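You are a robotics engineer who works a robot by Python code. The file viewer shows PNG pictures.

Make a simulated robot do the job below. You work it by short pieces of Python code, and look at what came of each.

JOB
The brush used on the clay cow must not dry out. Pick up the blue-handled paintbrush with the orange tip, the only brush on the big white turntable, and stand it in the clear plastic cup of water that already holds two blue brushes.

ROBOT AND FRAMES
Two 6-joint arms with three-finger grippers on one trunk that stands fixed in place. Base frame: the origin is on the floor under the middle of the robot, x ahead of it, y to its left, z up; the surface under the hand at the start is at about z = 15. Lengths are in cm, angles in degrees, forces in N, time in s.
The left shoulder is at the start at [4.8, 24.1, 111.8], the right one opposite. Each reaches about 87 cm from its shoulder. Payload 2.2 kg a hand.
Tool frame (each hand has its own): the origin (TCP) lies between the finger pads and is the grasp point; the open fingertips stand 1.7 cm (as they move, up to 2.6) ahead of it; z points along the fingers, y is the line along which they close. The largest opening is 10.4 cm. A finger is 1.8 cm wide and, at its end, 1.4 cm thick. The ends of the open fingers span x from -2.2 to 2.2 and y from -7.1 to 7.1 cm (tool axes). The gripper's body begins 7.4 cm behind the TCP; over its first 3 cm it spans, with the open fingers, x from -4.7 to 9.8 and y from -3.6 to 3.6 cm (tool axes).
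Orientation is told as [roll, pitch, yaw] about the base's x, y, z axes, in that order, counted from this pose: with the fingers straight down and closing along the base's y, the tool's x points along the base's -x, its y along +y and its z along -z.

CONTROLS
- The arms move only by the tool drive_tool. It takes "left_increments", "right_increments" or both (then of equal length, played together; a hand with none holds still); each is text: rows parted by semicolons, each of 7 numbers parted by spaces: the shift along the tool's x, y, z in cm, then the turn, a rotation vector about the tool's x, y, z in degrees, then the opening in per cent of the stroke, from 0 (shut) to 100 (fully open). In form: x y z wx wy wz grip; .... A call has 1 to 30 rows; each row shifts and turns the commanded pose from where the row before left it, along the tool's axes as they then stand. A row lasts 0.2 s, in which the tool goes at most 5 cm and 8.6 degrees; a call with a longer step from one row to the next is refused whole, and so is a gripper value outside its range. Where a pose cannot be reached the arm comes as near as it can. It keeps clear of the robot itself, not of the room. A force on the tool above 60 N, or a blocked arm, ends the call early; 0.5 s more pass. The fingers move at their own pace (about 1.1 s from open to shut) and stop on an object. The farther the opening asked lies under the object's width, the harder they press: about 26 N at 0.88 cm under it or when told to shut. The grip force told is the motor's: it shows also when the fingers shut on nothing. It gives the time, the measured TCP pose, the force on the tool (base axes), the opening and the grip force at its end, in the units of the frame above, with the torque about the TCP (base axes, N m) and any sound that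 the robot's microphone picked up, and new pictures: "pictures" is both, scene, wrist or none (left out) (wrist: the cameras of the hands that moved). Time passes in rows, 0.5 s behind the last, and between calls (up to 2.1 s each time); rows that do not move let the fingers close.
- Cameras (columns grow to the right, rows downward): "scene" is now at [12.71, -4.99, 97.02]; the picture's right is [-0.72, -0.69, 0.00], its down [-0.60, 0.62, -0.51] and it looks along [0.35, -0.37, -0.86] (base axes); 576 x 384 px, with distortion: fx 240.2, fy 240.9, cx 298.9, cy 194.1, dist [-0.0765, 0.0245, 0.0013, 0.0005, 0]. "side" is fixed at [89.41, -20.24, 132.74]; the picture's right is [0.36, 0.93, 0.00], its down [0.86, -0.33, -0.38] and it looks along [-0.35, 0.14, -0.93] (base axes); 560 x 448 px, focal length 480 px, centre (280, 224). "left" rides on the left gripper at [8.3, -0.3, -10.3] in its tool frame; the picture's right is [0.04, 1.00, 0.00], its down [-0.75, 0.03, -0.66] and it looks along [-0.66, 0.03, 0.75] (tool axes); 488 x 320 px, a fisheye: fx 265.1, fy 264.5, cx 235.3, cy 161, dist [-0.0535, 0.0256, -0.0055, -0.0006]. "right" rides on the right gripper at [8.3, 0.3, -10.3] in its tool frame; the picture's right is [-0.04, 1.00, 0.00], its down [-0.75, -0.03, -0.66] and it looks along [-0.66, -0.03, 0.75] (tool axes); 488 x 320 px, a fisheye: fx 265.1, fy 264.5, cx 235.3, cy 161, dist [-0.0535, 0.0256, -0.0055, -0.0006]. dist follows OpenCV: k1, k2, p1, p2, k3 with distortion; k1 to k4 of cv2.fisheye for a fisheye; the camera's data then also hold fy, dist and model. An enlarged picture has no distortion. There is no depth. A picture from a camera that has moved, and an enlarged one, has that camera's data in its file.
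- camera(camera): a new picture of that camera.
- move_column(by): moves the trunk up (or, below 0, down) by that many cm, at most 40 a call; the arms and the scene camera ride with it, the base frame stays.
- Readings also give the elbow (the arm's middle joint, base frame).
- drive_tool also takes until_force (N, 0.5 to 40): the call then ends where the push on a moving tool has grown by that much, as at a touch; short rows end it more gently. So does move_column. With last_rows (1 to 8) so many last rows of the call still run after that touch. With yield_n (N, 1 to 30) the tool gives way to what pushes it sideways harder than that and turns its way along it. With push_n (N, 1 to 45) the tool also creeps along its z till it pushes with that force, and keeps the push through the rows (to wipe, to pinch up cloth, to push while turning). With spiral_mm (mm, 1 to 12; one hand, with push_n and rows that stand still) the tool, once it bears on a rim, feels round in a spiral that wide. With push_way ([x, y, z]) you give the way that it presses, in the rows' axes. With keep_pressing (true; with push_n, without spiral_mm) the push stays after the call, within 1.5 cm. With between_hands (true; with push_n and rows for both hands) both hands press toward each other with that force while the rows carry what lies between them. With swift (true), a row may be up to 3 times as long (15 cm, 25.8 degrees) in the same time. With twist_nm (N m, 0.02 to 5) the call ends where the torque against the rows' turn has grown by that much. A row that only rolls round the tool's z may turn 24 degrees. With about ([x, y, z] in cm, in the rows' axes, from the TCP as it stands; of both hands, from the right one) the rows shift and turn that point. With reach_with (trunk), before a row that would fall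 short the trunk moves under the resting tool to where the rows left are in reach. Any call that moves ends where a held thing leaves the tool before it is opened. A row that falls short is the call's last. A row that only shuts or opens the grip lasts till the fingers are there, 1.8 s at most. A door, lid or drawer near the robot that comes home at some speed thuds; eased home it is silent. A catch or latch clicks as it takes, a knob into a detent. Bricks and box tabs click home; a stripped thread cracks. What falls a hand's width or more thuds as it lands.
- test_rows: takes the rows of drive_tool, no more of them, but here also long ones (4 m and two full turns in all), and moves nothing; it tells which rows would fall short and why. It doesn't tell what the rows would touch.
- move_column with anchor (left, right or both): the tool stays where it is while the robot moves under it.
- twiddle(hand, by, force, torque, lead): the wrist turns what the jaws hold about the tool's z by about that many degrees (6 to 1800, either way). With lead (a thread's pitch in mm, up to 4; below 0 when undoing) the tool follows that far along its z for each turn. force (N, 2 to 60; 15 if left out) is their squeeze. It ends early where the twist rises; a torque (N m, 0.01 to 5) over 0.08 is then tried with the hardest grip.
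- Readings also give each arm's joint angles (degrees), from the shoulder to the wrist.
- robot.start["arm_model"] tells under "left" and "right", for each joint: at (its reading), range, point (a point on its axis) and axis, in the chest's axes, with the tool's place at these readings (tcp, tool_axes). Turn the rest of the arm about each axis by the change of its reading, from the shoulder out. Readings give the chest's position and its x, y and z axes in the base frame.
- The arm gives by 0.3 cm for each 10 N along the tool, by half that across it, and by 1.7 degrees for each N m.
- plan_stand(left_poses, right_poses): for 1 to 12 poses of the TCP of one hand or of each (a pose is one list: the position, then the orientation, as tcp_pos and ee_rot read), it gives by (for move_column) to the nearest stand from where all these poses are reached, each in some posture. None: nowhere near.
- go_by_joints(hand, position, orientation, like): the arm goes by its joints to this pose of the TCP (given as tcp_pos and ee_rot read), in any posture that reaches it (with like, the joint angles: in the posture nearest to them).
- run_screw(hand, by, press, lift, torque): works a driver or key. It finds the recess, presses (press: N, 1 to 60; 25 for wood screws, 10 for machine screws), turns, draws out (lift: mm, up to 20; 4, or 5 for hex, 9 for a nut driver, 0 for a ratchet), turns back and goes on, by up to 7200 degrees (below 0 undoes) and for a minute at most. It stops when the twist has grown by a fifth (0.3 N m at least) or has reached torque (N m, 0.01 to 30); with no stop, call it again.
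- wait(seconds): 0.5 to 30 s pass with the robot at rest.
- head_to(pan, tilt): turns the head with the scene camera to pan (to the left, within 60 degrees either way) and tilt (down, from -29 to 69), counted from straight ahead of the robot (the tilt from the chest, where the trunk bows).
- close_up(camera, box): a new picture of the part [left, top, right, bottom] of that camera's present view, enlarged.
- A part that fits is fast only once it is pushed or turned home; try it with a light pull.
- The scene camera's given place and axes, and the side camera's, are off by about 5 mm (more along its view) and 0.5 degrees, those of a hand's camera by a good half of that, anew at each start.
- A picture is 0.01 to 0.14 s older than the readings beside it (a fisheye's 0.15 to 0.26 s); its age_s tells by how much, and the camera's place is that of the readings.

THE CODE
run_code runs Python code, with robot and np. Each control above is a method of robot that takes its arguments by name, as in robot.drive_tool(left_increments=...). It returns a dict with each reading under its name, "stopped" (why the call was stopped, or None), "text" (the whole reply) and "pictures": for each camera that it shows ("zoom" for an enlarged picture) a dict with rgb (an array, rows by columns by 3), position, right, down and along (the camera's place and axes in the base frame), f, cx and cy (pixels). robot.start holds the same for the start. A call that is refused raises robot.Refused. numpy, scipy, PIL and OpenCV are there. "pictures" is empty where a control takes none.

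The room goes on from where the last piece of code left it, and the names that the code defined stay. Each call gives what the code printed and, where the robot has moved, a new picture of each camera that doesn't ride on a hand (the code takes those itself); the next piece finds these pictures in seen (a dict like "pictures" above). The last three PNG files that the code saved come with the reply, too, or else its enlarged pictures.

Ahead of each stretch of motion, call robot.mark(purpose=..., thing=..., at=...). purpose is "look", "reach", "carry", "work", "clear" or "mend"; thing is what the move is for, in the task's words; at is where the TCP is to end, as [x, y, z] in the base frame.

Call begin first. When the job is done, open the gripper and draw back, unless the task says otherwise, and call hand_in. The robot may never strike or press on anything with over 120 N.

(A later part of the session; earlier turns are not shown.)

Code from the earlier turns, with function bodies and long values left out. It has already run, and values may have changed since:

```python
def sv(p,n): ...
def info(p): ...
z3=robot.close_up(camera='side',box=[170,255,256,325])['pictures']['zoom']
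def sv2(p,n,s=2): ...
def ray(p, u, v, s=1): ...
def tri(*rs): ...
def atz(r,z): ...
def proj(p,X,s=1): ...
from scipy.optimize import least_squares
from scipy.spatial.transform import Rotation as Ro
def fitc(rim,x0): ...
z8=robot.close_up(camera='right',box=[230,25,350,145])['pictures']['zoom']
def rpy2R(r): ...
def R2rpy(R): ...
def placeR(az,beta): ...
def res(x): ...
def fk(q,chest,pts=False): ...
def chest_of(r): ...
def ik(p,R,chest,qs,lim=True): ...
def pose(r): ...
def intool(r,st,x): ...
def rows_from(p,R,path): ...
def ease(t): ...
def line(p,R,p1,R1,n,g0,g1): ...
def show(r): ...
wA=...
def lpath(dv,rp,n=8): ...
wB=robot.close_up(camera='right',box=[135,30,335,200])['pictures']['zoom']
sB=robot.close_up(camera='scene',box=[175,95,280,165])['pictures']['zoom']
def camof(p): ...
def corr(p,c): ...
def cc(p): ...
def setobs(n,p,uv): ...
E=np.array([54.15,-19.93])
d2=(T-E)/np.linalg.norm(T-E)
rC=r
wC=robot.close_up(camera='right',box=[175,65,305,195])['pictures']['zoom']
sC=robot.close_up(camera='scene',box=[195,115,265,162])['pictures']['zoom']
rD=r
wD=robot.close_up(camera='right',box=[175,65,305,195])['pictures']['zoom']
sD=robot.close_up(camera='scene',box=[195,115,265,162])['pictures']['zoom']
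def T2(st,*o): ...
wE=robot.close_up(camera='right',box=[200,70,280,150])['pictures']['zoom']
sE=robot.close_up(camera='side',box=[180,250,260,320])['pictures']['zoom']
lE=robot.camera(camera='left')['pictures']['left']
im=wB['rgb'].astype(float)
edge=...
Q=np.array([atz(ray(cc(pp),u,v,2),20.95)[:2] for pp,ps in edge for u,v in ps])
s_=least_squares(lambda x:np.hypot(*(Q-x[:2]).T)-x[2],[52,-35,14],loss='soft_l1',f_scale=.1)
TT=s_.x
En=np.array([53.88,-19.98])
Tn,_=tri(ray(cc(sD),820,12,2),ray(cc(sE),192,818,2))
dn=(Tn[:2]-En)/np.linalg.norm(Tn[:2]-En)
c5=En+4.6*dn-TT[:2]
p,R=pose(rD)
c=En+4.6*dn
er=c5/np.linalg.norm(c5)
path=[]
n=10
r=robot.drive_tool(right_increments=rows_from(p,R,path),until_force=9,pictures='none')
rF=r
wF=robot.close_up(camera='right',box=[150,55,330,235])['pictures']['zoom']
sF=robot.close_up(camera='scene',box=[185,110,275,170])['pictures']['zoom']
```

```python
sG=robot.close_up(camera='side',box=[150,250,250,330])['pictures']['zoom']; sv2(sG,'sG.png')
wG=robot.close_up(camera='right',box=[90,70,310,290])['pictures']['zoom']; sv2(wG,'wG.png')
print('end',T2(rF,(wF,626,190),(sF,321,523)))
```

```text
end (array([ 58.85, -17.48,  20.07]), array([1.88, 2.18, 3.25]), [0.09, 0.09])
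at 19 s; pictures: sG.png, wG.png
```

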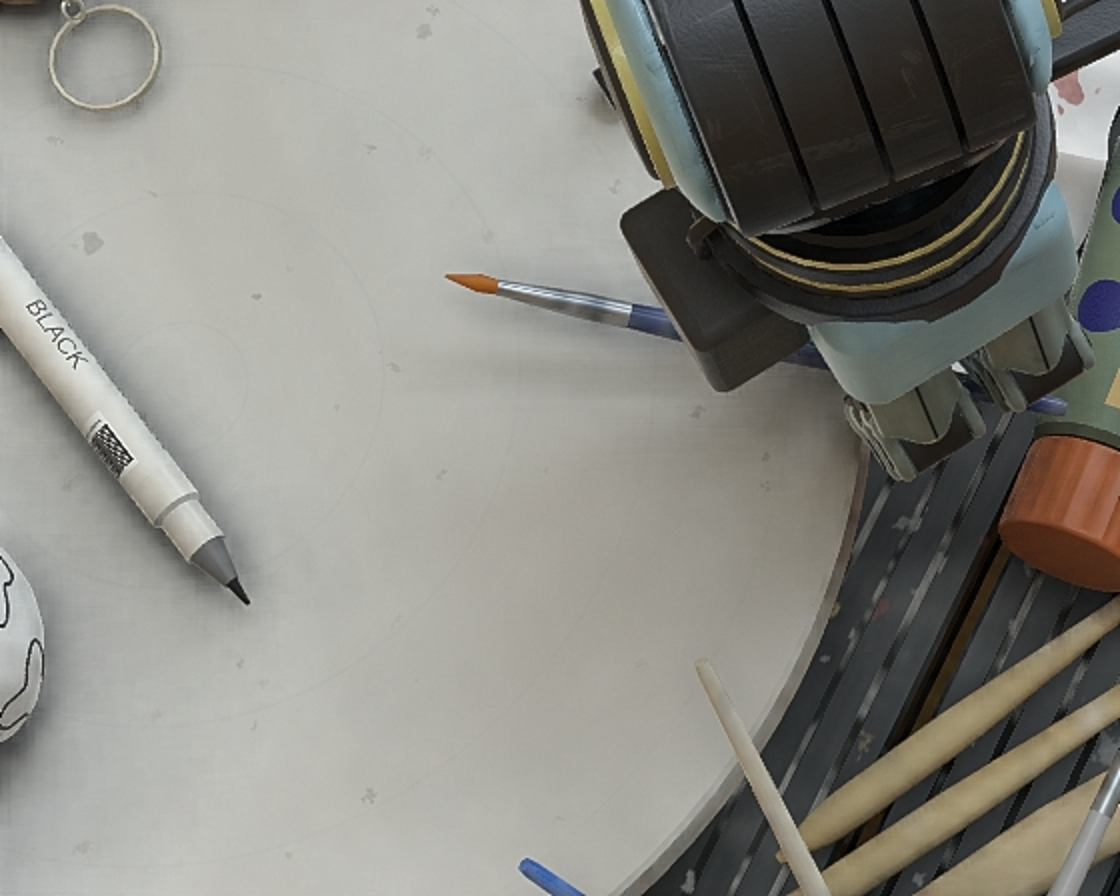

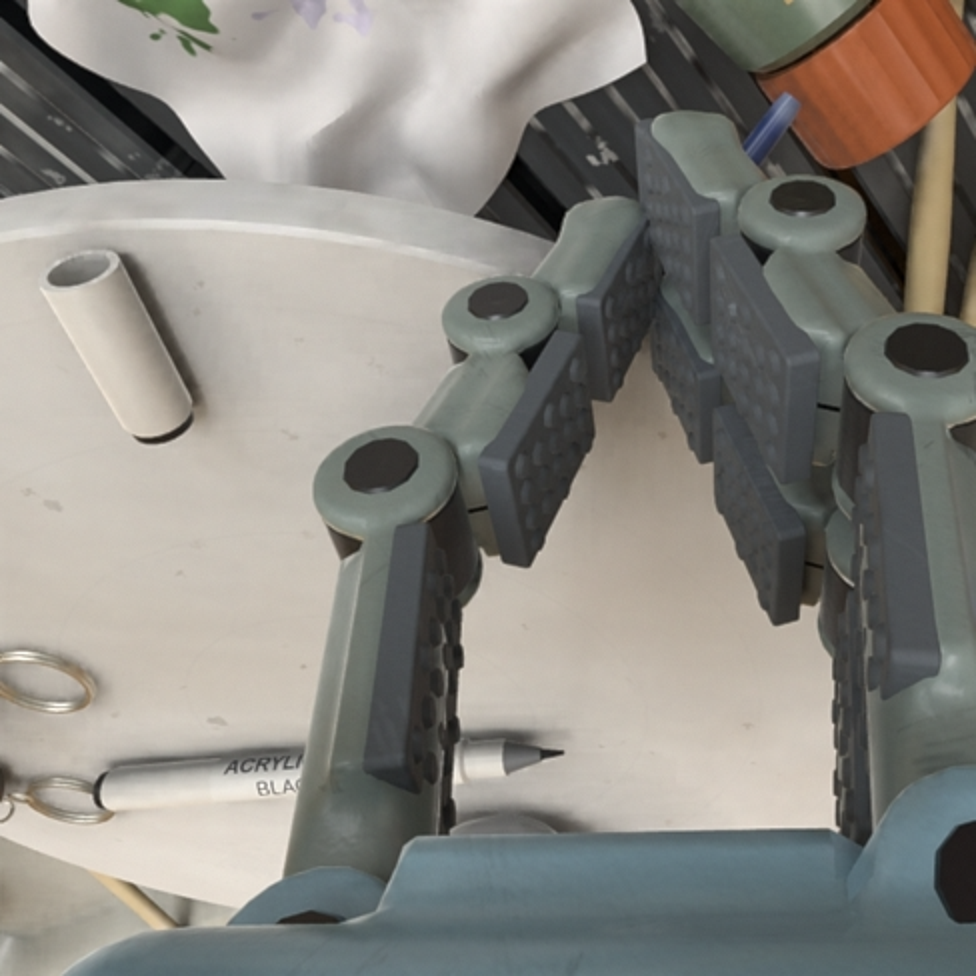

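```python
Fe,_=tri(ray(cc(sG),631,316,2),ray(cc(sF),733,326,2)); Ee=np.array([58.85,-17.48,20.07]); v=Fe-Ee
az_=np.degrees(np.arctan2(v[1],v[0])); print(Fe,_,np.linalg.norm(v),az_,np.degrees(np.arcsin(v[2]/np.linalg.norm(v))))
dh=v[:2]/np.linalg.norm(v[:2]); Gh=Ee[:2]+1.4*dh
p,R=pose(rF); path=[(p+[0,0,z],R,0) for z in (0.08,0.16,0.25,0.35,0.48,0.65,0.9,1.2)]
path+=line(path[-1][0],R,np.r_[Gh,24.7],rpy2R([0,0,az_]),7,15,15)
rows=rows_from(p,R,path); print(robot.test_rows(right_increments=rows)['text'])
robot.mark(purpose='mend',thing='line up with the overhanging paintbrush handle',at=[round(float(v),1) for v in path[-1][0]])
r=robot.drive_tool(right_increments=rows,pictures='none'); show(r); rH=r
wH=robot.close_up(camera='right',box=[140,55,340,255])['pictures']['zoom']; sv2(wH,'wH.png')
sH=robot.close_up(camera='scene',box=[185,110,275,170])['pictures']['zoom']; sv2(sH,'sH.png')
tH=robot.close_up(camera='side',box=[150,250,250,330])['pictures']['zoom']; sv2(tH,'tH.png')
```

```text
[ 54.53 -25.47  22.89] [0.01, 0.01] 9.510778096454569 -118.39901850829278 17.24784824085767
every row is in reach
Traceback (most recent call last):
  File "code22", line 8, in <module>
    r=robot.drive_tool(right_increments=rows,pictures='none'); show(r); rH=r
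Refused: row 12 steps farther than a row can; nothing moved
at 19 s; pictures: scene, side
```

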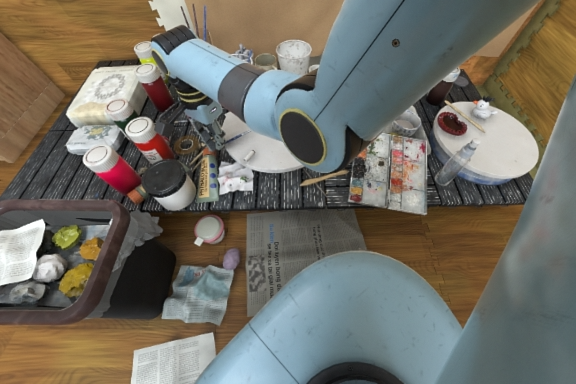

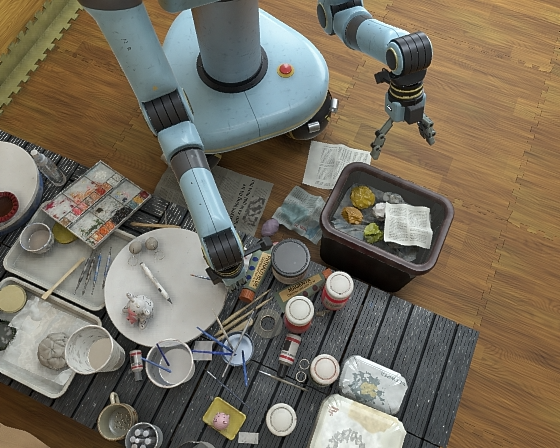

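```python
path=path[:8]; path+=line(path[-1][0],R,np.r_[Gh,24.7],rpy2R([0,0,az_]),8,15,15)
r=robot.drive_tool(right_increments=rows_from(p,R,path),pictures='none'); show(r); rH=r
wH=robot.close_up(camera='right',box=[140,55,340,255])['pictures']['zoom']; sv2(wH,'wH.png')
sH=robot.close_up(camera='scene',box=[185,110,275,170])['pictures']['zoom']; sv2(sH,'sH.png')
tH=robot.close_up(camera='side',box=[150,250,250,330])['pictures']['zoom']; sv2(tH,'tH.png')
```

```text
{'stopped': None, 't': 22.5, 'left_tcp_pos': [46.7, 24.48, 41.85], 'right_tcp_pos': [58.24, -18.73, 24.89], 'right_ee_rot': [0.1, -0.2, -119.0], 'right_ft_force': [-0.1, -0.1, 0.2], 'right_moment': [0.03, 0.0, -0.03], 'right_opening': 1.6, 'right_gripper_force': 0.0, 'right_joint angles': [44.3, -6.6, 0.0, 72.0, -6.5, -89.3, 121.0], 'right_elbow': [26.54, -20.11, 49.69], 'trunk travel left (down, up)': [-1.2, 73.0], 'chest position': [11.91, 0.02, 82.0], 'chest axes': [[0.8903, 0.0, -0.4554], [0.0, 1.0, -0.0001], [0.4554, 0.0, 0.8903]]}
at 23 s; pictures: scene, side, wH.png, sH.png, tH.png
```

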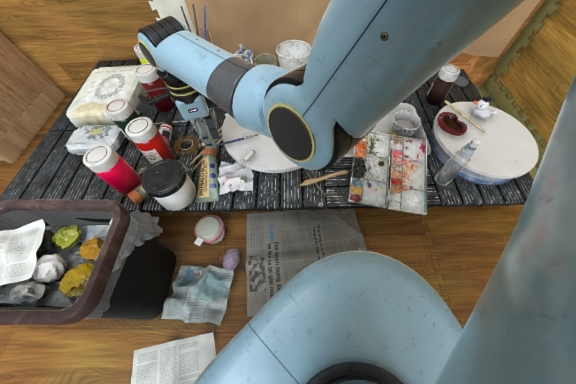

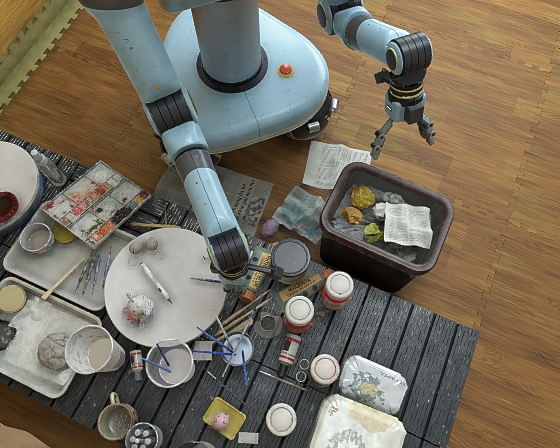

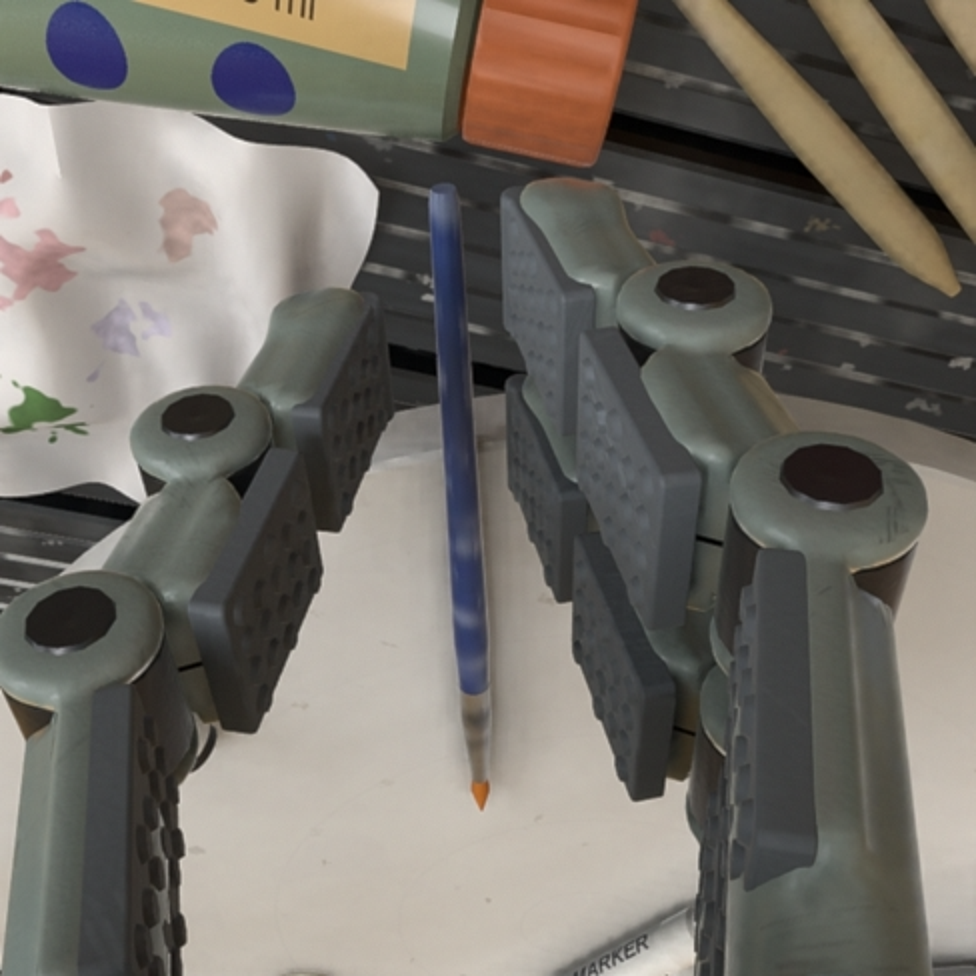

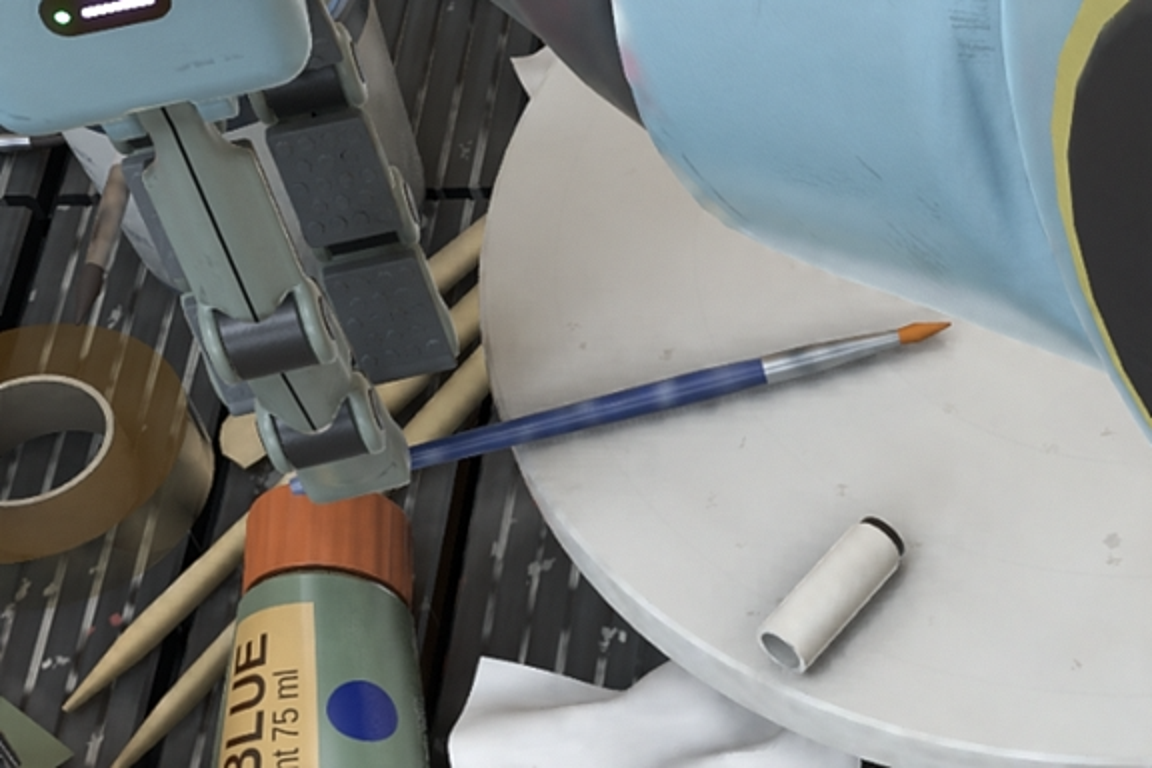

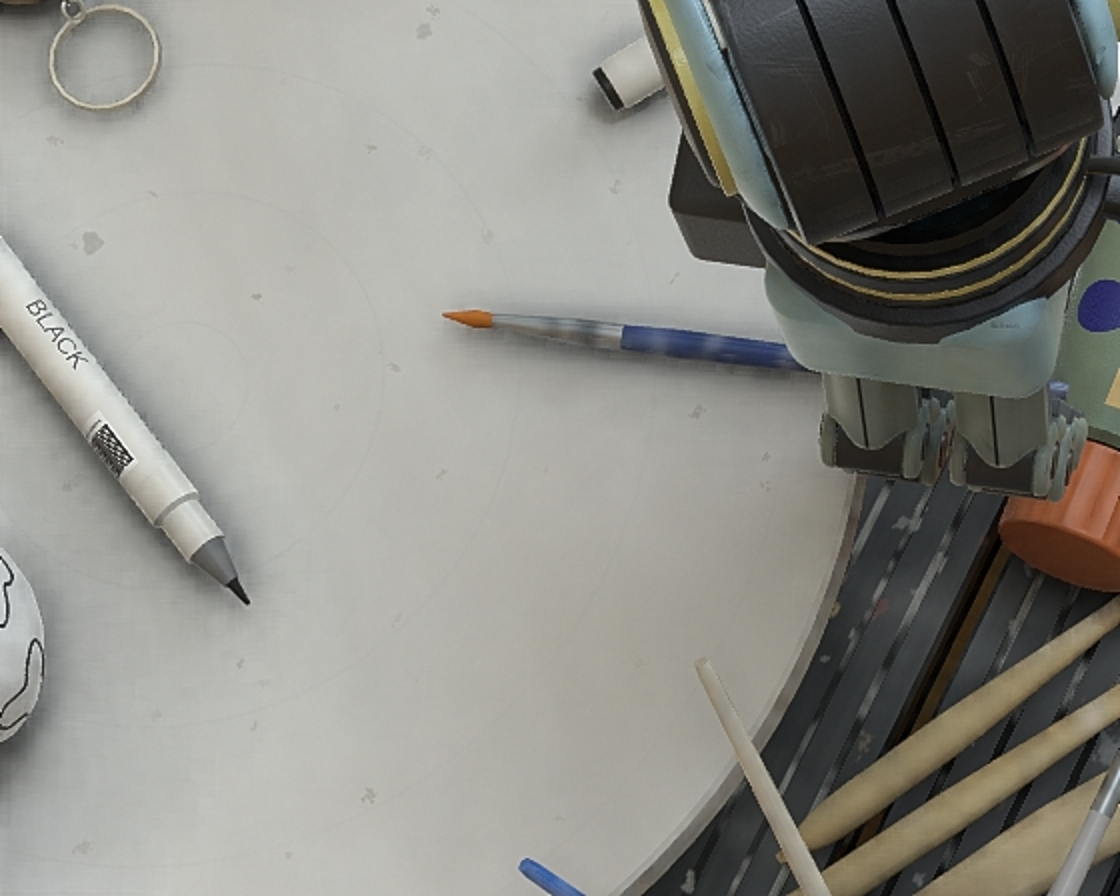

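```python
for n,a,b,c in [('end',(443,189),(293,486),(1066,388)),('ferr',(476,692),(765,372),(622,337)),('tip',(482,811),(952,324),(442,315))]:
    print(n,T2(rH,(wH,*a),(sH,*b)),T2(rH,(wH,*a),(sH,*b),(tH,*c)))
p,R=pose(rH)
for pp,uv in [(wH,(400,457)),(wH,(490,445)),(sH,(502,415)),(sH,(515,455)),(sH,(490,380))]:
    X=atz(ray(cc(pp),*uv,2),20.98); print('edge',X.round(2),(R.T@(X-p)).round(2))
print('far pad corner',T2(rH,(wH,508,485),(sH,457,368)))
```

```text
end (array([ 59.02, -17.41,  21.19]), array([1.55, 0.04, 3.69]), [0.04, 0.04]) (array([ 58.93, -17.39,  21.27]), array([ 1.52, -0.05,  3.61]), [0.12, 0.04, 0.11])
ferr (array([ 54.42, -25.85,  21.46]), array([-8.07,  0.1 ,  3.46]), [0.06, 0.06]) (array([ 54.43, -25.86,  21.45]), array([-8.07,  0.12,  3.47]), [0.06, 0.07, 0.02])
tip (array([ 52.59, -29.27,  21.47]), array([-11.95,   0.16,   3.46]), [0.02, 0.02]) (array([ 52.6 , -29.28,  21.46]), array([-11.95,   0.18,   3.47]), [0.03, 0.01, 0.02])
edge [ 56.02 -20.9   20.98] [-2.97 -0.9   3.92]
edge [ 57.35 -21.43  20.98] [-2.78  0.53  3.92]
edge [ 57.74 -21.56  20.98] [-2.7   0.93  3.92]
edge [ 56.69 -21.09  20.98] [-2.8  -0.22  3.92]
edge [ 58.69 -21.97  20.98] [-2.6   1.95  3.92]
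far pad corner (array([ 57.83, -21.08,  22.62]), array([-2.25,  0.78,  2.28]), [0.01, 0.01])
at 23 s; pictures: none, as the robot has not moved
```

```python
p,R=pose(rH); tgt=np.r_[p[:2],22.86]
robot.mark(purpose='reach',thing='blue-handled paintbrush with the orange tip',at=[round(float(v),1) for v in tgt])
r=robot.drive_tool(right_increments=rows_from(p,R,line(p,R,tgt,R,5,15,15)),until_force=4,pictures='none'); show(r)
if not r['stopped'] and abs(r['right_tcp_pos'][2]-22.87)<0.16:
    r=robot.drive_tool(right_increments='0 0 0 0 0 0 0',pictures='none'); show(r)
rI=r
wI=robot.close_up(camera='right',box=[150,55,330,235])['pictures']['zoom']; sv2(wI,'wI.png')
sI=robot.close_up(camera='scene',box=[185,110,275,170])['pictures']['zoom']; sv2(sI,'sI.png')
```

```text
{'stopped': None, 't': 23.9, 'left_tcp_pos': [46.71, 24.48, 41.85], 'right_tcp_pos': [58.32, -18.81, 22.72], 'right_ee_rot': [0.1, -0.2, -118.8], 'right_ft_force': [0.7, 0.4, 0.3], 'right_moment': [-0.01, 0.02, 0.01], 'right_opening': 1.6, 'right_gripper_force': 0.1, 'right_joint angles': [45.0, -6.3, 0.0, 67.2, -6.3, -85.3, 121.3], 'right_elbow': [27.32, -20.17, 49.41], 'trunk travel left (down, up)': [-1.2, 73.0], 'chest position': [11.91, 0.02, 82.0], 'chest axes': [[0.8903, 0.0, -0.4554], [0.0, 1.0, 0.0], [0.4554, 0.0, 0.8903]]}
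{'stopped': None, 't': 24.7, 'left_tcp_pos': [46.71, 24.48, 41.85], 'right_tcp_pos': [58.34, -18.81, 22.69], 'right_ee_rot': [0.1, -0.2, -118.8], 'right_ft_force': [-0.5, -0.2, 0.9], 'right_mean force': [0.01, -0.09, 0.05], 'right_moment': [0.0, 0.0, 0.01], 'right_opening': 0.0, 'right_gripper_force': 20.0, 'right_joint angles': [45.1, -6.3, 0.0, 67.1, -6.3, -85.2, 121.3], 'right_elbow': [27.09, -20.14, 49.74], 'trunk travel left (down, up)': [-1.2, 73.0], 'chest position': [11.91, 0.02, 82.0], 'chest axes': [[0.8903, 0.0, -0.4554], [0.0, 1.0, 0.0], [0.4554, 0.0, 0.8903]]}
at 25 s; pictures: scene, side, wI.png, sI.png
```

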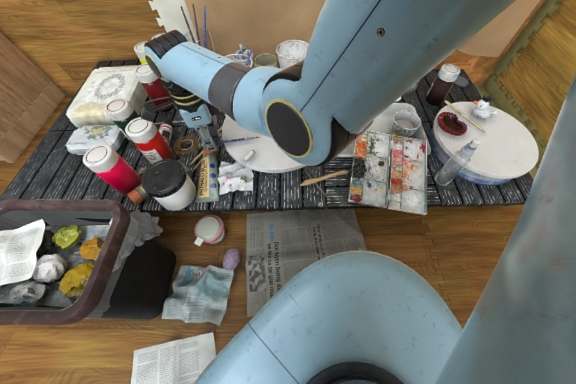

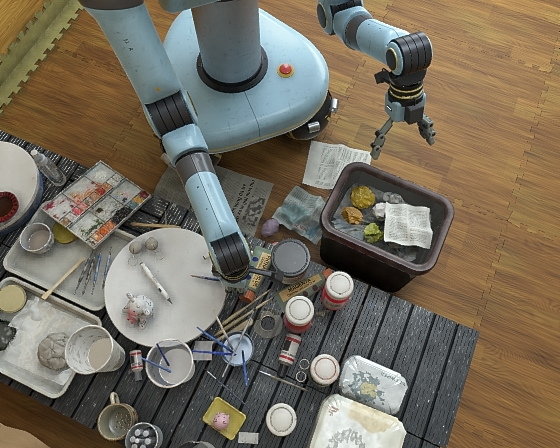

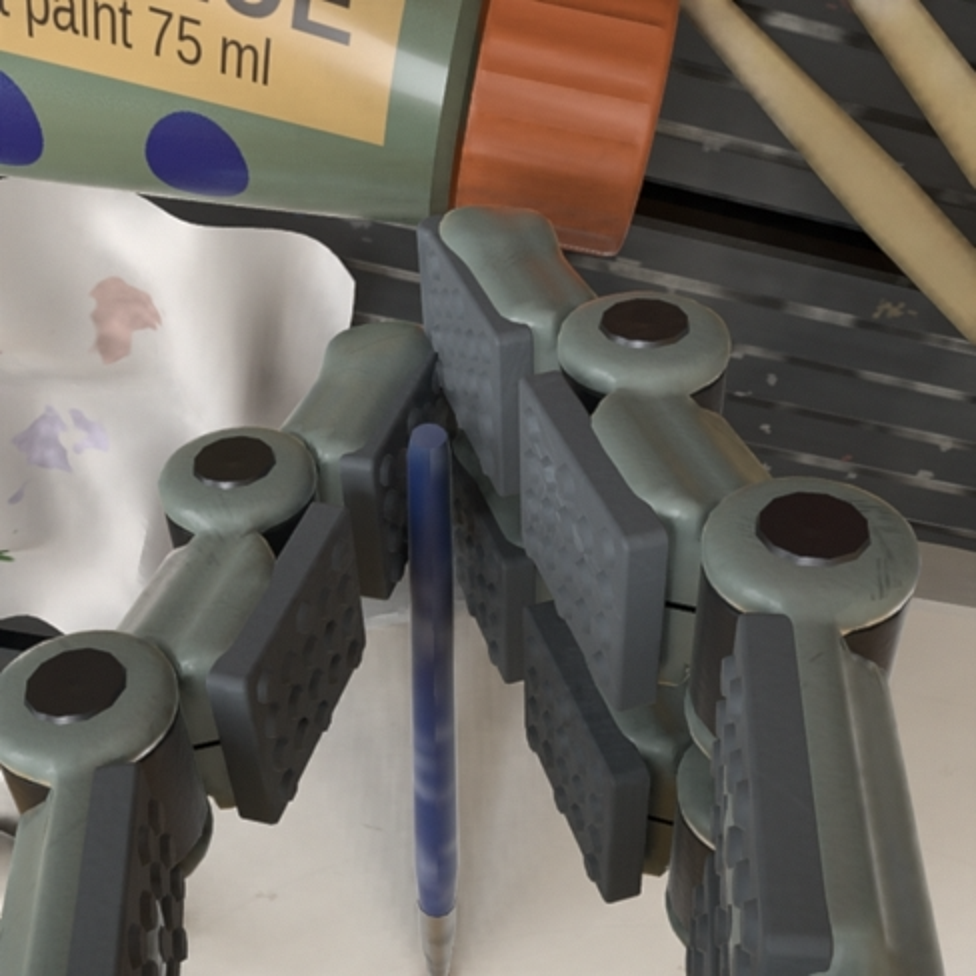

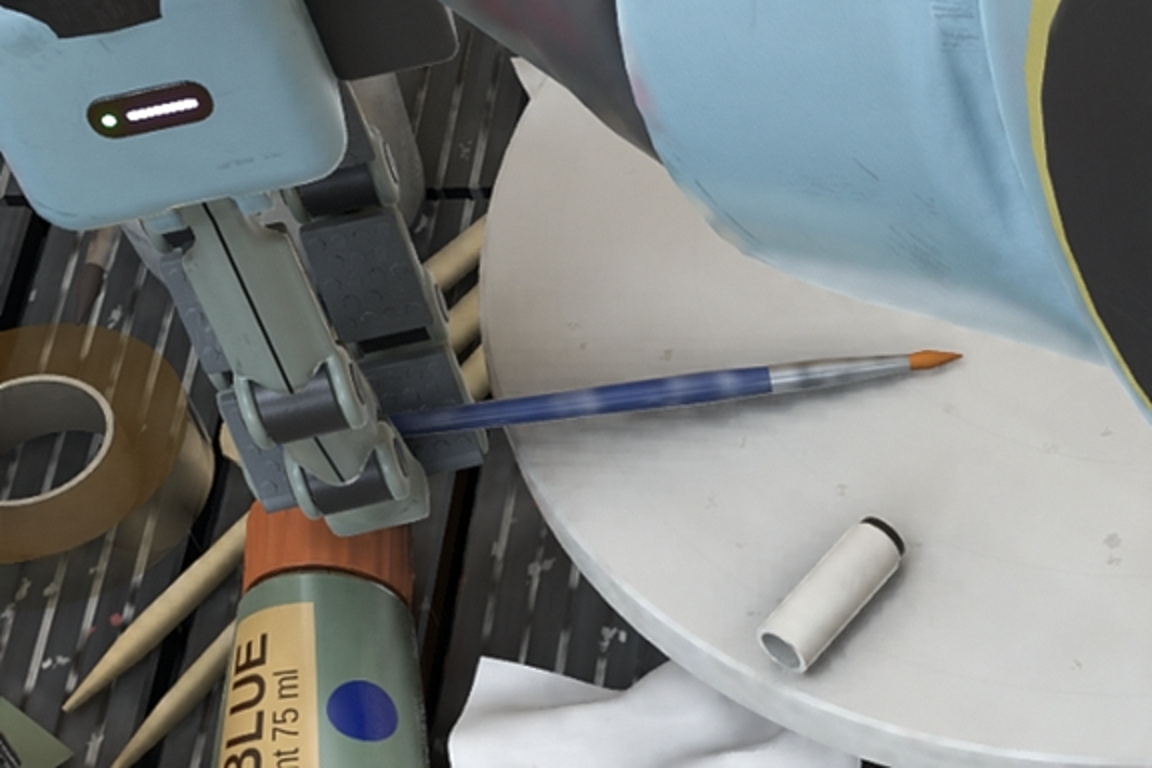

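```python
Fw,Ft,e=T2(rI,(wI,436,915),(sI,771,379)); print('ferr',Fw,Ft,e)
p,R=pose(rI)
def onsphere(r,c,rad):
    o,dd=r; b=dd@(o-c); D=b*b-((o-c)@(o-c)-rad**2); return [o+dd*(-b+s*np.sqrt(max(D,0))) for s in(-1,1)]
for X in onsphere(ray(cc(wI),429,433,2),Fw,9.62): print('end',X.round(2),(R.T@(X-p)).round(2))
# line by intersecting two image planes
def plane(pp,a,b):
    o,d1=ray(cc(pp),*a,2);_,d2=ray(cc(pp),*b,2);n=np.cross(d1,d2);return n/np.linalg.norm(n),o
def hit(r,pl): 
    o,dd=r;n,o2=pl;return o+dd*((o2-o)@n)/(dd@n)
pl_=plane(sI,(405,424),(771,379))
for uv in [(429,433),(431,550),(433,700),(436,915)]:
    X=hit(ray(cc(wI),*uv,2),pl_); print(uv,X.round(2),(R.T@(X-p)).round(2))
wJ=robot.close_up(camera='right',box=[190,85,280,185])['pictures']['zoom']; sv2(wJ,'wJ.png')
sJ=robot.close_up(camera='scene',box=[192,128,242,161])['pictures']['zoom']; sv2(sJ,'sJ.png')
tJ=robot.close_up(camera='side',box=[180,250,260,314])['pictures']['zoom']; sv2(tJ,'tJ.png'); print(rI['text'])
```

```text
ferr [ 53.92 -25.67  21.77] [-8.14 -0.57  0.95] [0.07, 0.07]
end [ 58.95 -17.55  22.95] [ 1.39 -0.07 -0.26]
end [ 54.87 -23.66  12.41] [-5.89 -0.72 10.3 ]
(429, 433) [ 58.77 -17.81  22.5 ] [ 1.08 -0.1   0.19]
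(431, 550) [ 57.92 -19.21  22.34] [-0.55 -0.17  0.35]
(433, 700) [ 56.56 -21.44  22.1 ] [-3.16 -0.3   0.6 ]
(436, 915) [ 53.78 -25.97  21.61] [-8.47 -0.55  1.11]
t: 24.7
left_tcp_pos: [46.71, 24.48, 41.85]
left_ee_rot: [0.4, -19.7, -0.2]
left_ft_force: [0.5, -0.6, 0.4]
left_mean force: [0.19, -0.2, 0.01]
left_moment: [0.02, 0.0, 0.01]
left_opening: 10.41
left_gripper_force: 0.0
left_joint angles: [18.7, 1.0, 0.0, 132.3, 0.6, -104.2, 0.4]
left_elbow: [11.73, 24.71, 46.87]
right_tcp_pos: [58.34, -18.81, 22.69]
right_ee_rot: [0.1, -0.2, -118.8]
right_ft_force: [-0.5, -0.2, 0.9]
right_mean force: [0.01, -0.09, 0.05]
right_moment: [0.0, 0.0, 0.01]
right_opening: 0.0
right_gripper_force: 20.0
right_joint angles: [45.1, -6.3, 0.0, 67.1, -6.3, -85.2, 121.3]
right_elbow: [27.09, -20.14, 49.74]
right joints allow a turn about the tool's z of: [50.0, -290.0]
trunk travel left (down, up): [-1.2, 73.0]
chest position: [11.91, 0.02, 82.0]
chest axes: [[0.8903, 0.0, -0.4554], [0.0, 1.0, 0.0], [0.4554, 0.0, 0.8903]]
head pan, tilt: [-46.2, 59.4]
stops so far: 1, the hardest at 87 N
at 25 s; pictures: wJ.png, sJ.png, tJ.png
```

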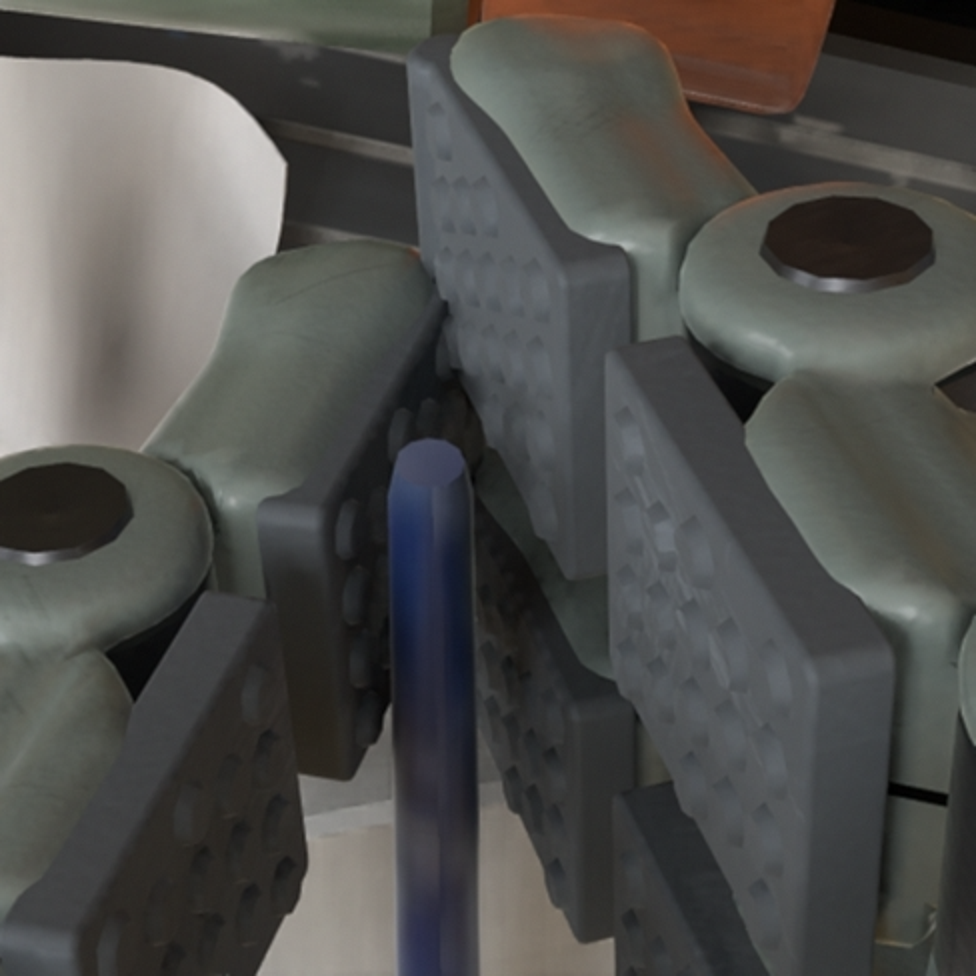

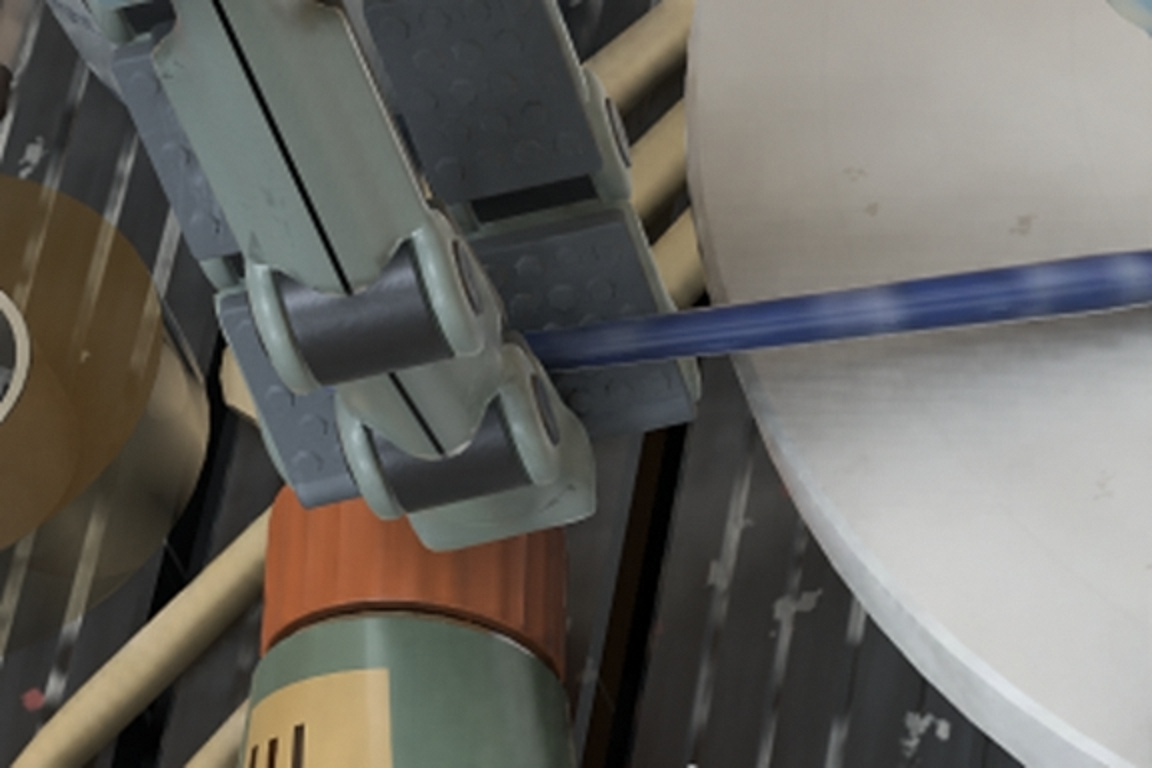

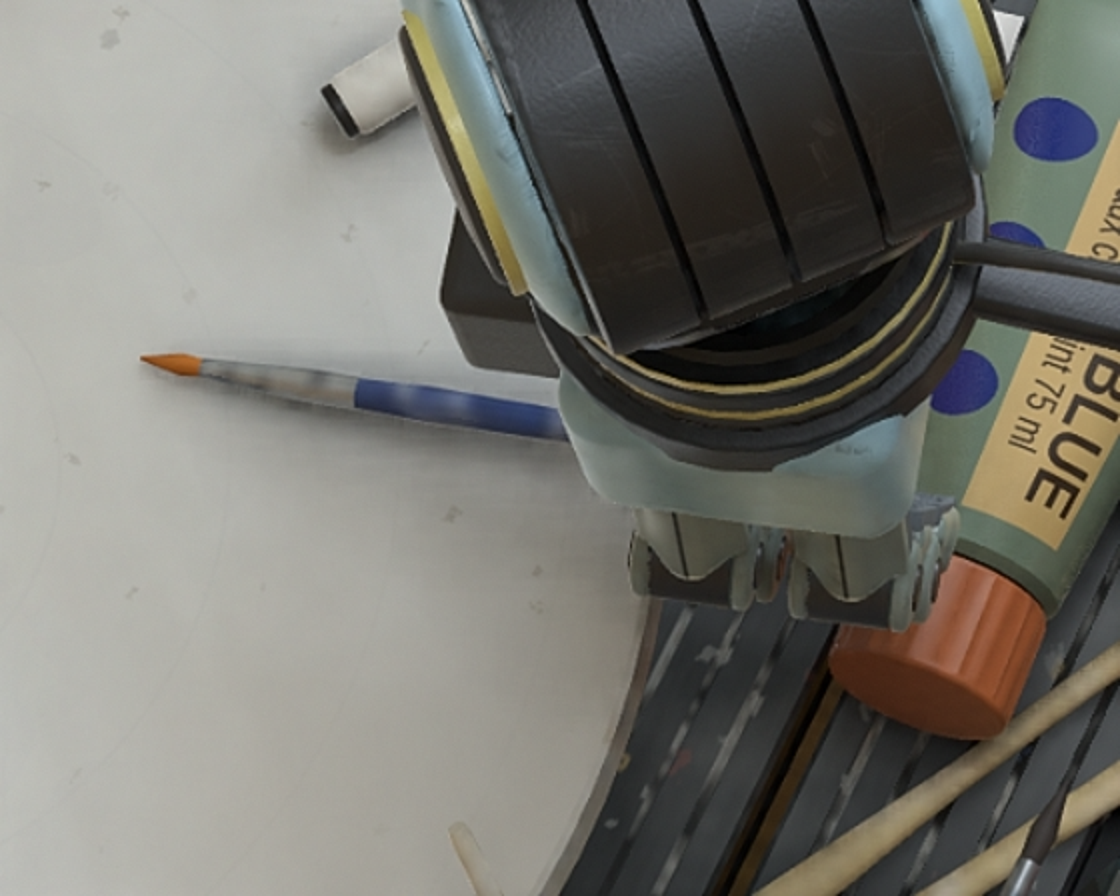

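```python
print(intool(ray(cc(wI),429,435,2),rI,1.35),intool(ray(cc(wJ),430,461,2),rI,1.35))
r=robot.wait(seconds=1); show(r); rK=r
wK=robot.close_up(camera='right',box=[190,85,280,185])['pictures']['zoom']; sv2(wK,'wK.png')
sK=robot.close_up(camera='scene',box=[192,128,242,161])['pictures']['zoom']; sv2(sK,'sK.png')
print('tip',T2(rI,(sI,963,355),(tJ,139,359)),'before',T2(rH,(sH,952,324),(tH,442,315)))
print('ferr',T2(rI,(sI,771,379),(tJ,355,393)),'before',T2(rH,(sH,765,372),(tH,622,337)))
```

```text
[ 1.35 -0.08 -0.24] [ 1.35 -0.08 -0.23]
{'stopped': None, 't': 25.7, 'left_tcp_pos': [46.7, 24.48, 41.85], 'right_tcp_pos': [58.34, -18.81, 22.68], 'right_ee_rot': [0.1, -0.2, -118.8], 'right_ft_force': [0.9, 0.0, -0.2], 'right_mean force': [-0.04, -0.07, -0.18], 'right_moment': [0.02, -0.01, 0.02], 'right_opening': 0.0, 'right_gripper_force': 20.2, 'right_joint angles': [45.1, -6.3, 0.0, 67.1, -6.3, -85.2, 121.3], 'right_elbow': [26.87, -19.93, 49.51], 'trunk travel left (down, up)': [-1.2, 73.0], 'chest position': [11.91, 0.02, 82.0], 'chest axes': [[0.8903, 0.0, -0.4554], [0.0, 1.0, 0.0], [0.4554, 0.0, 0.8903]]}
tip (array([ 52.01, -29.02,  21.22]), array([-11.99,  -0.63,   1.51]), [0.02, 0.02]) before (array([ 52.62, -29.3 ,  21.45]), array([-11.96,   0.2 ,   3.48]), [0.0, 0.0])
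ferr (array([ 54.02, -25.72,  21.58]), array([-8.13, -0.46,  1.14]), [0.03, 0.03]) before (array([ 54.43, -25.85,  21.38]), array([-8.06,  0.11,  3.54]), [0.02, 0.02])
at 26 s; pictures: scene, side, wK.png, sK.png
```

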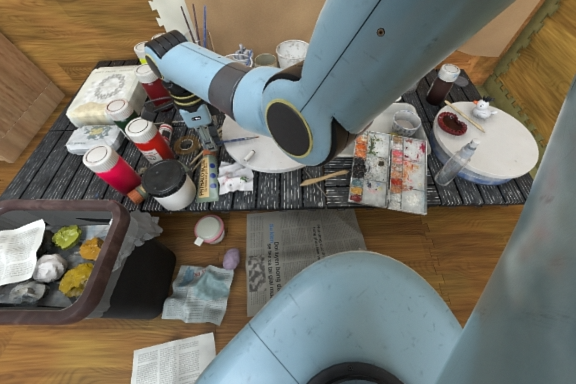

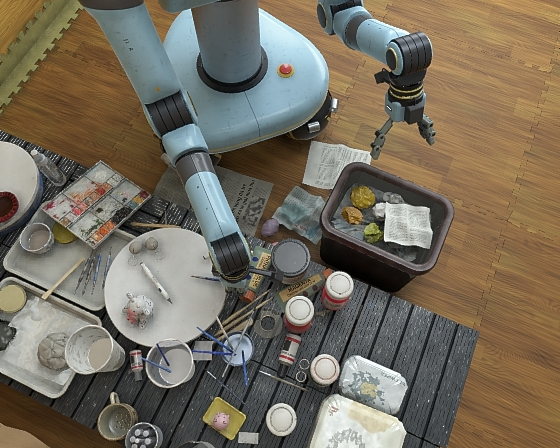

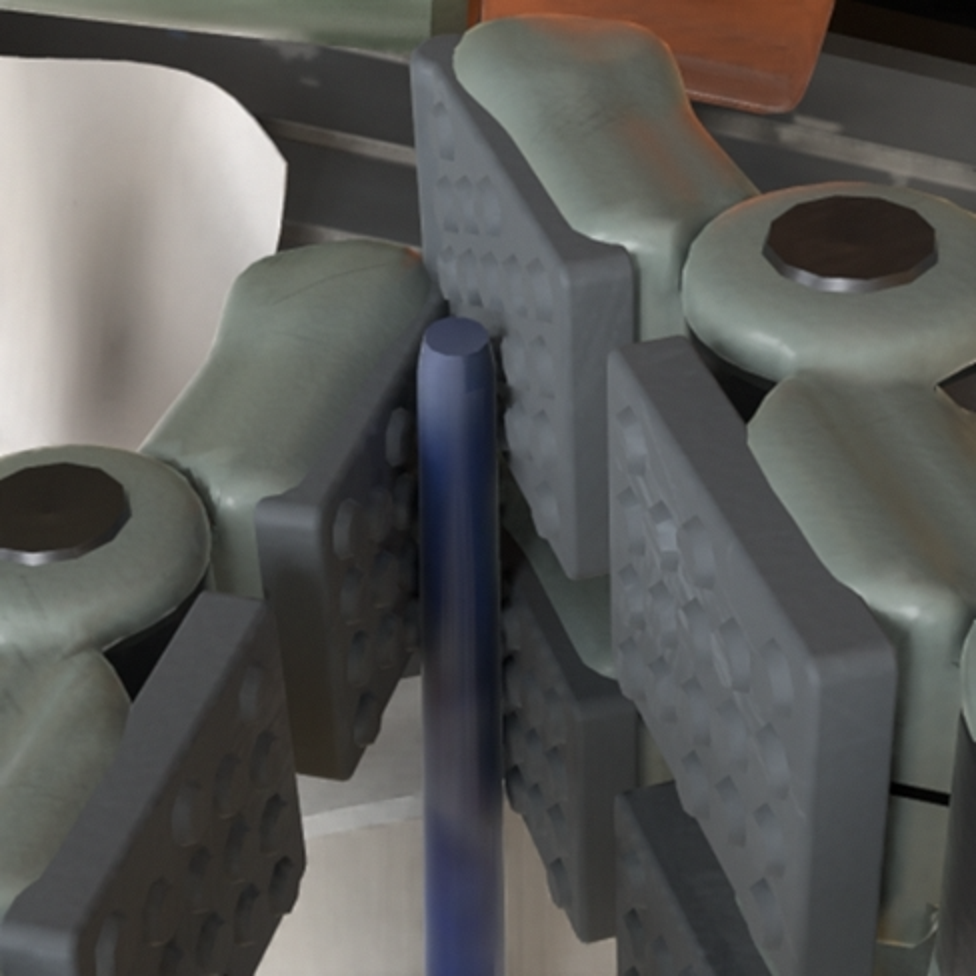

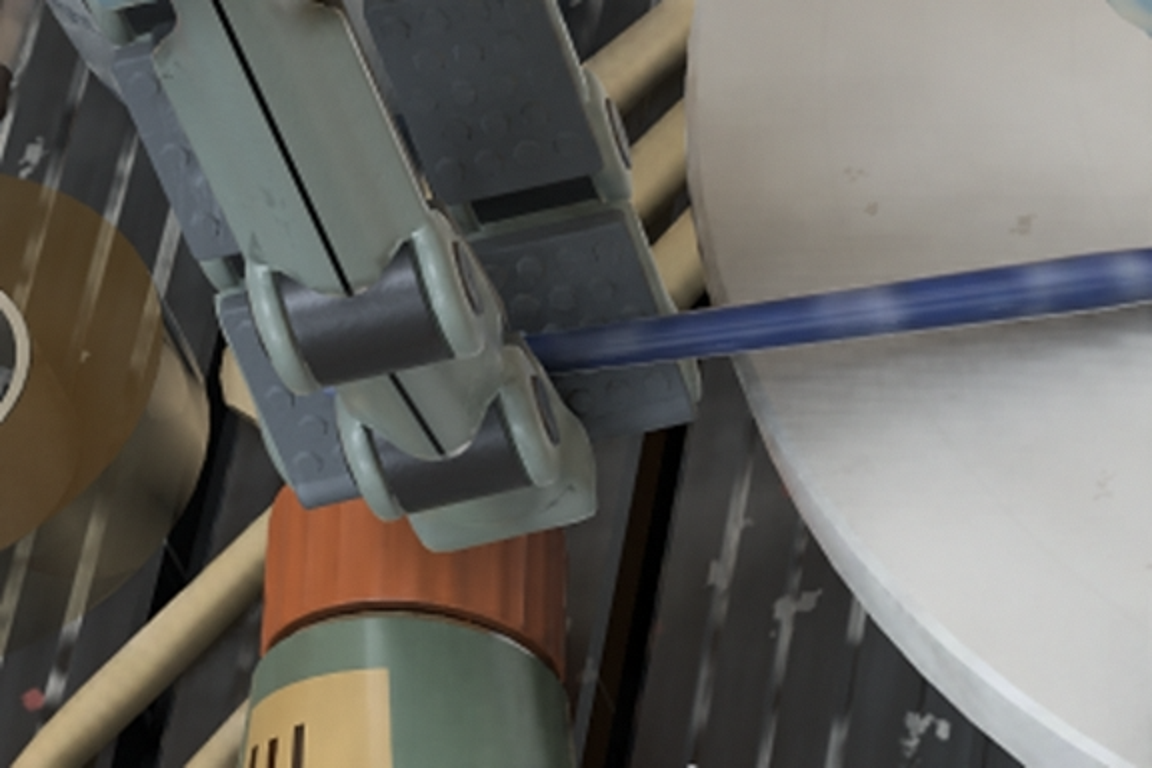

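```python
p,R=pose(rK)
pl_=plane(sK,(535,355),(1140,280))
for uv in [(456,337),(459,500),(462,700),(465,950)]:
    X=hit(ray(cc(wK),*uv,2),pl_); print(uv,X.round(2),(R.T@(X-p)).round(2))
for n,a,b in [('end',(456,337),(322,387)),('near finger corner',(415,58),(303,503)),('near finger pad top',(572,268),(243,352)),('far finger pad top far',(552,940),(626,206)),('thumb pad top near',(325,512),(345,405))]:
    print(n,T2(rK,(wK,*a),(sK,*b)))
print('far corner from scene at x=-2.2..', [ (R.T@(hit(ray(cc(sK),693,417,2),(R[:,1],p+R[:,1]*y))-p)).round(2) for y in(-0.1,0)])
for n,uv,x in [('near finger corner',(413,55),2.2),('near pad top',(570,268),2.2),('near pad top inner',(566,578),0.4),('far pad top',(575,712),-.4),('far pad top far',(552,940),-2.2),('thumb top near',(325,510),.9),('thumb top far',(350,777),-.9),('thumb corner',(447,300),.9)]:
    print(n,intool(ray(cc(wK),*uv,2),rK,x))
for v,u0,u1 in [(400,418,497),(700,422,501),(950,425,505)]:
    X=hit(ray(cc(wK),(u0+u1)/2,v,2),pl_); print('dia',(R.T@(X-p)).round(2),round((u1-u0)/2*((X-wK['position'])@wK['along'])/wK['f'],3))
```

```text
(456, 337) [ 59.21 -17.34  22.38] [1.71 0.05 0.29]
(459, 500) [ 58.66 -18.26  22.27] [0.64 0.01 0.41]
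(462, 700) [ 57.88 -19.55  22.12] [-0.87 -0.05  0.57]
(465, 950) [ 56.7  -21.51  21.89] [-3.16 -0.14  0.8 ]
end (array([ 59.14, -17.51,  22.18]), array([1.53, 0.07, 0.49]), [0.06, 0.06])
near finger corner (array([ 59.35, -16.75,  20.69]), array([ 2.3 , -0.11,  1.98]), [0.09, 0.09])
near finger pad top (array([ 59.92, -17.2 ,  22.5 ]), array([2.17, 0.61, 0.17]), [0.03, 0.03])
far finger pad top far (array([ 57.83, -20.91,  23.11]), array([-2.09,  0.57, -0.42]), [0.23, 0.23])
thumb pad top near (array([ 58.24, -17.53,  22.79]), array([ 1.07, -0.7 , -0.11]), [0.11, 0.11])
far corner from scene at x=-2.2.. [array([-2.12, -0.1 ,  1.96]), array([-2.1 ,  0.  ,  2.06])]
near finger corner [ 2.2  -0.19  2.39]
near pad top [2.2  0.62 0.08]
near pad top inner [0.4  0.56 0.02]
far pad top [-0.4   0.59 -0.12]
far pad top far [-2.2   0.43 -0.06]
thumb top near [ 0.9  -0.65 -0.01]
thumb top far [-0.9  -0.66 -0.03]
thumb corner [ 0.9  -0.07  1.99]
dia [1.31 0.04 0.34] 0.402
dia [-0.87 -0.05  0.56] 0.453
dia [-3.16 -0.14  0.8 ] 0.513
at 26 s; pictures: none, as the robot has not moved
```

```python
p,R=pose(rK); R1=rpy2R([0,0,-121.3]); tgt=np.r_[p[:2],22.95]
robot.mark(purpose='mend',thing='grip the paintbrush anew, gently and nearer the pad edges',at=[round(float(v),1) for v in tgt])
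path=[(p,R,4),(p,R,8)]+line(p,R,tgt,R1,3,12,12)
r=robot.drive_tool(right_increments=rows_from(p,R,path),pictures='none'); show(r); rL=r
wL=robot.close_up(camera='right',box=[150,55,330,255])['pictures']['zoom']; sv2(wL,'wL.png')
sL=robot.close_up(camera='scene',box=[192,122,262,169])['pictures']['zoom']; sv2(sL,'sL.png')
```

```text
{'stopped': None, 't': 27.3, 'left_tcp_pos': [46.7, 24.48, 41.85], 'right_tcp_pos': [58.34, -18.62, 23.02], 'right_ee_rot': [0.1, 0.1, -121.0], 'right_ft_force': [0.0, 0.3, -1.0], 'right_moment': [0.02, -0.01, 0.03], 'right_opening': 1.22, 'right_gripper_force': 0.0, 'right_joint angles': [44.7, -6.3, 0.0, 68.2, -6.0, -85.6, 123.4], 'right_elbow': [26.81, -20.3, 49.44], 'trunk travel left (down, up)': [-1.2, 73.0], 'chest position': [11.91, 0.02, 82.0], 'chest axes': [[0.8903, 0.0, -0.4554], [0.0, 1.0, 0.0], [0.4554, 0.0, 0.8903]]}
at 27 s; pictures: scene, side, wL.png, sL.png
```

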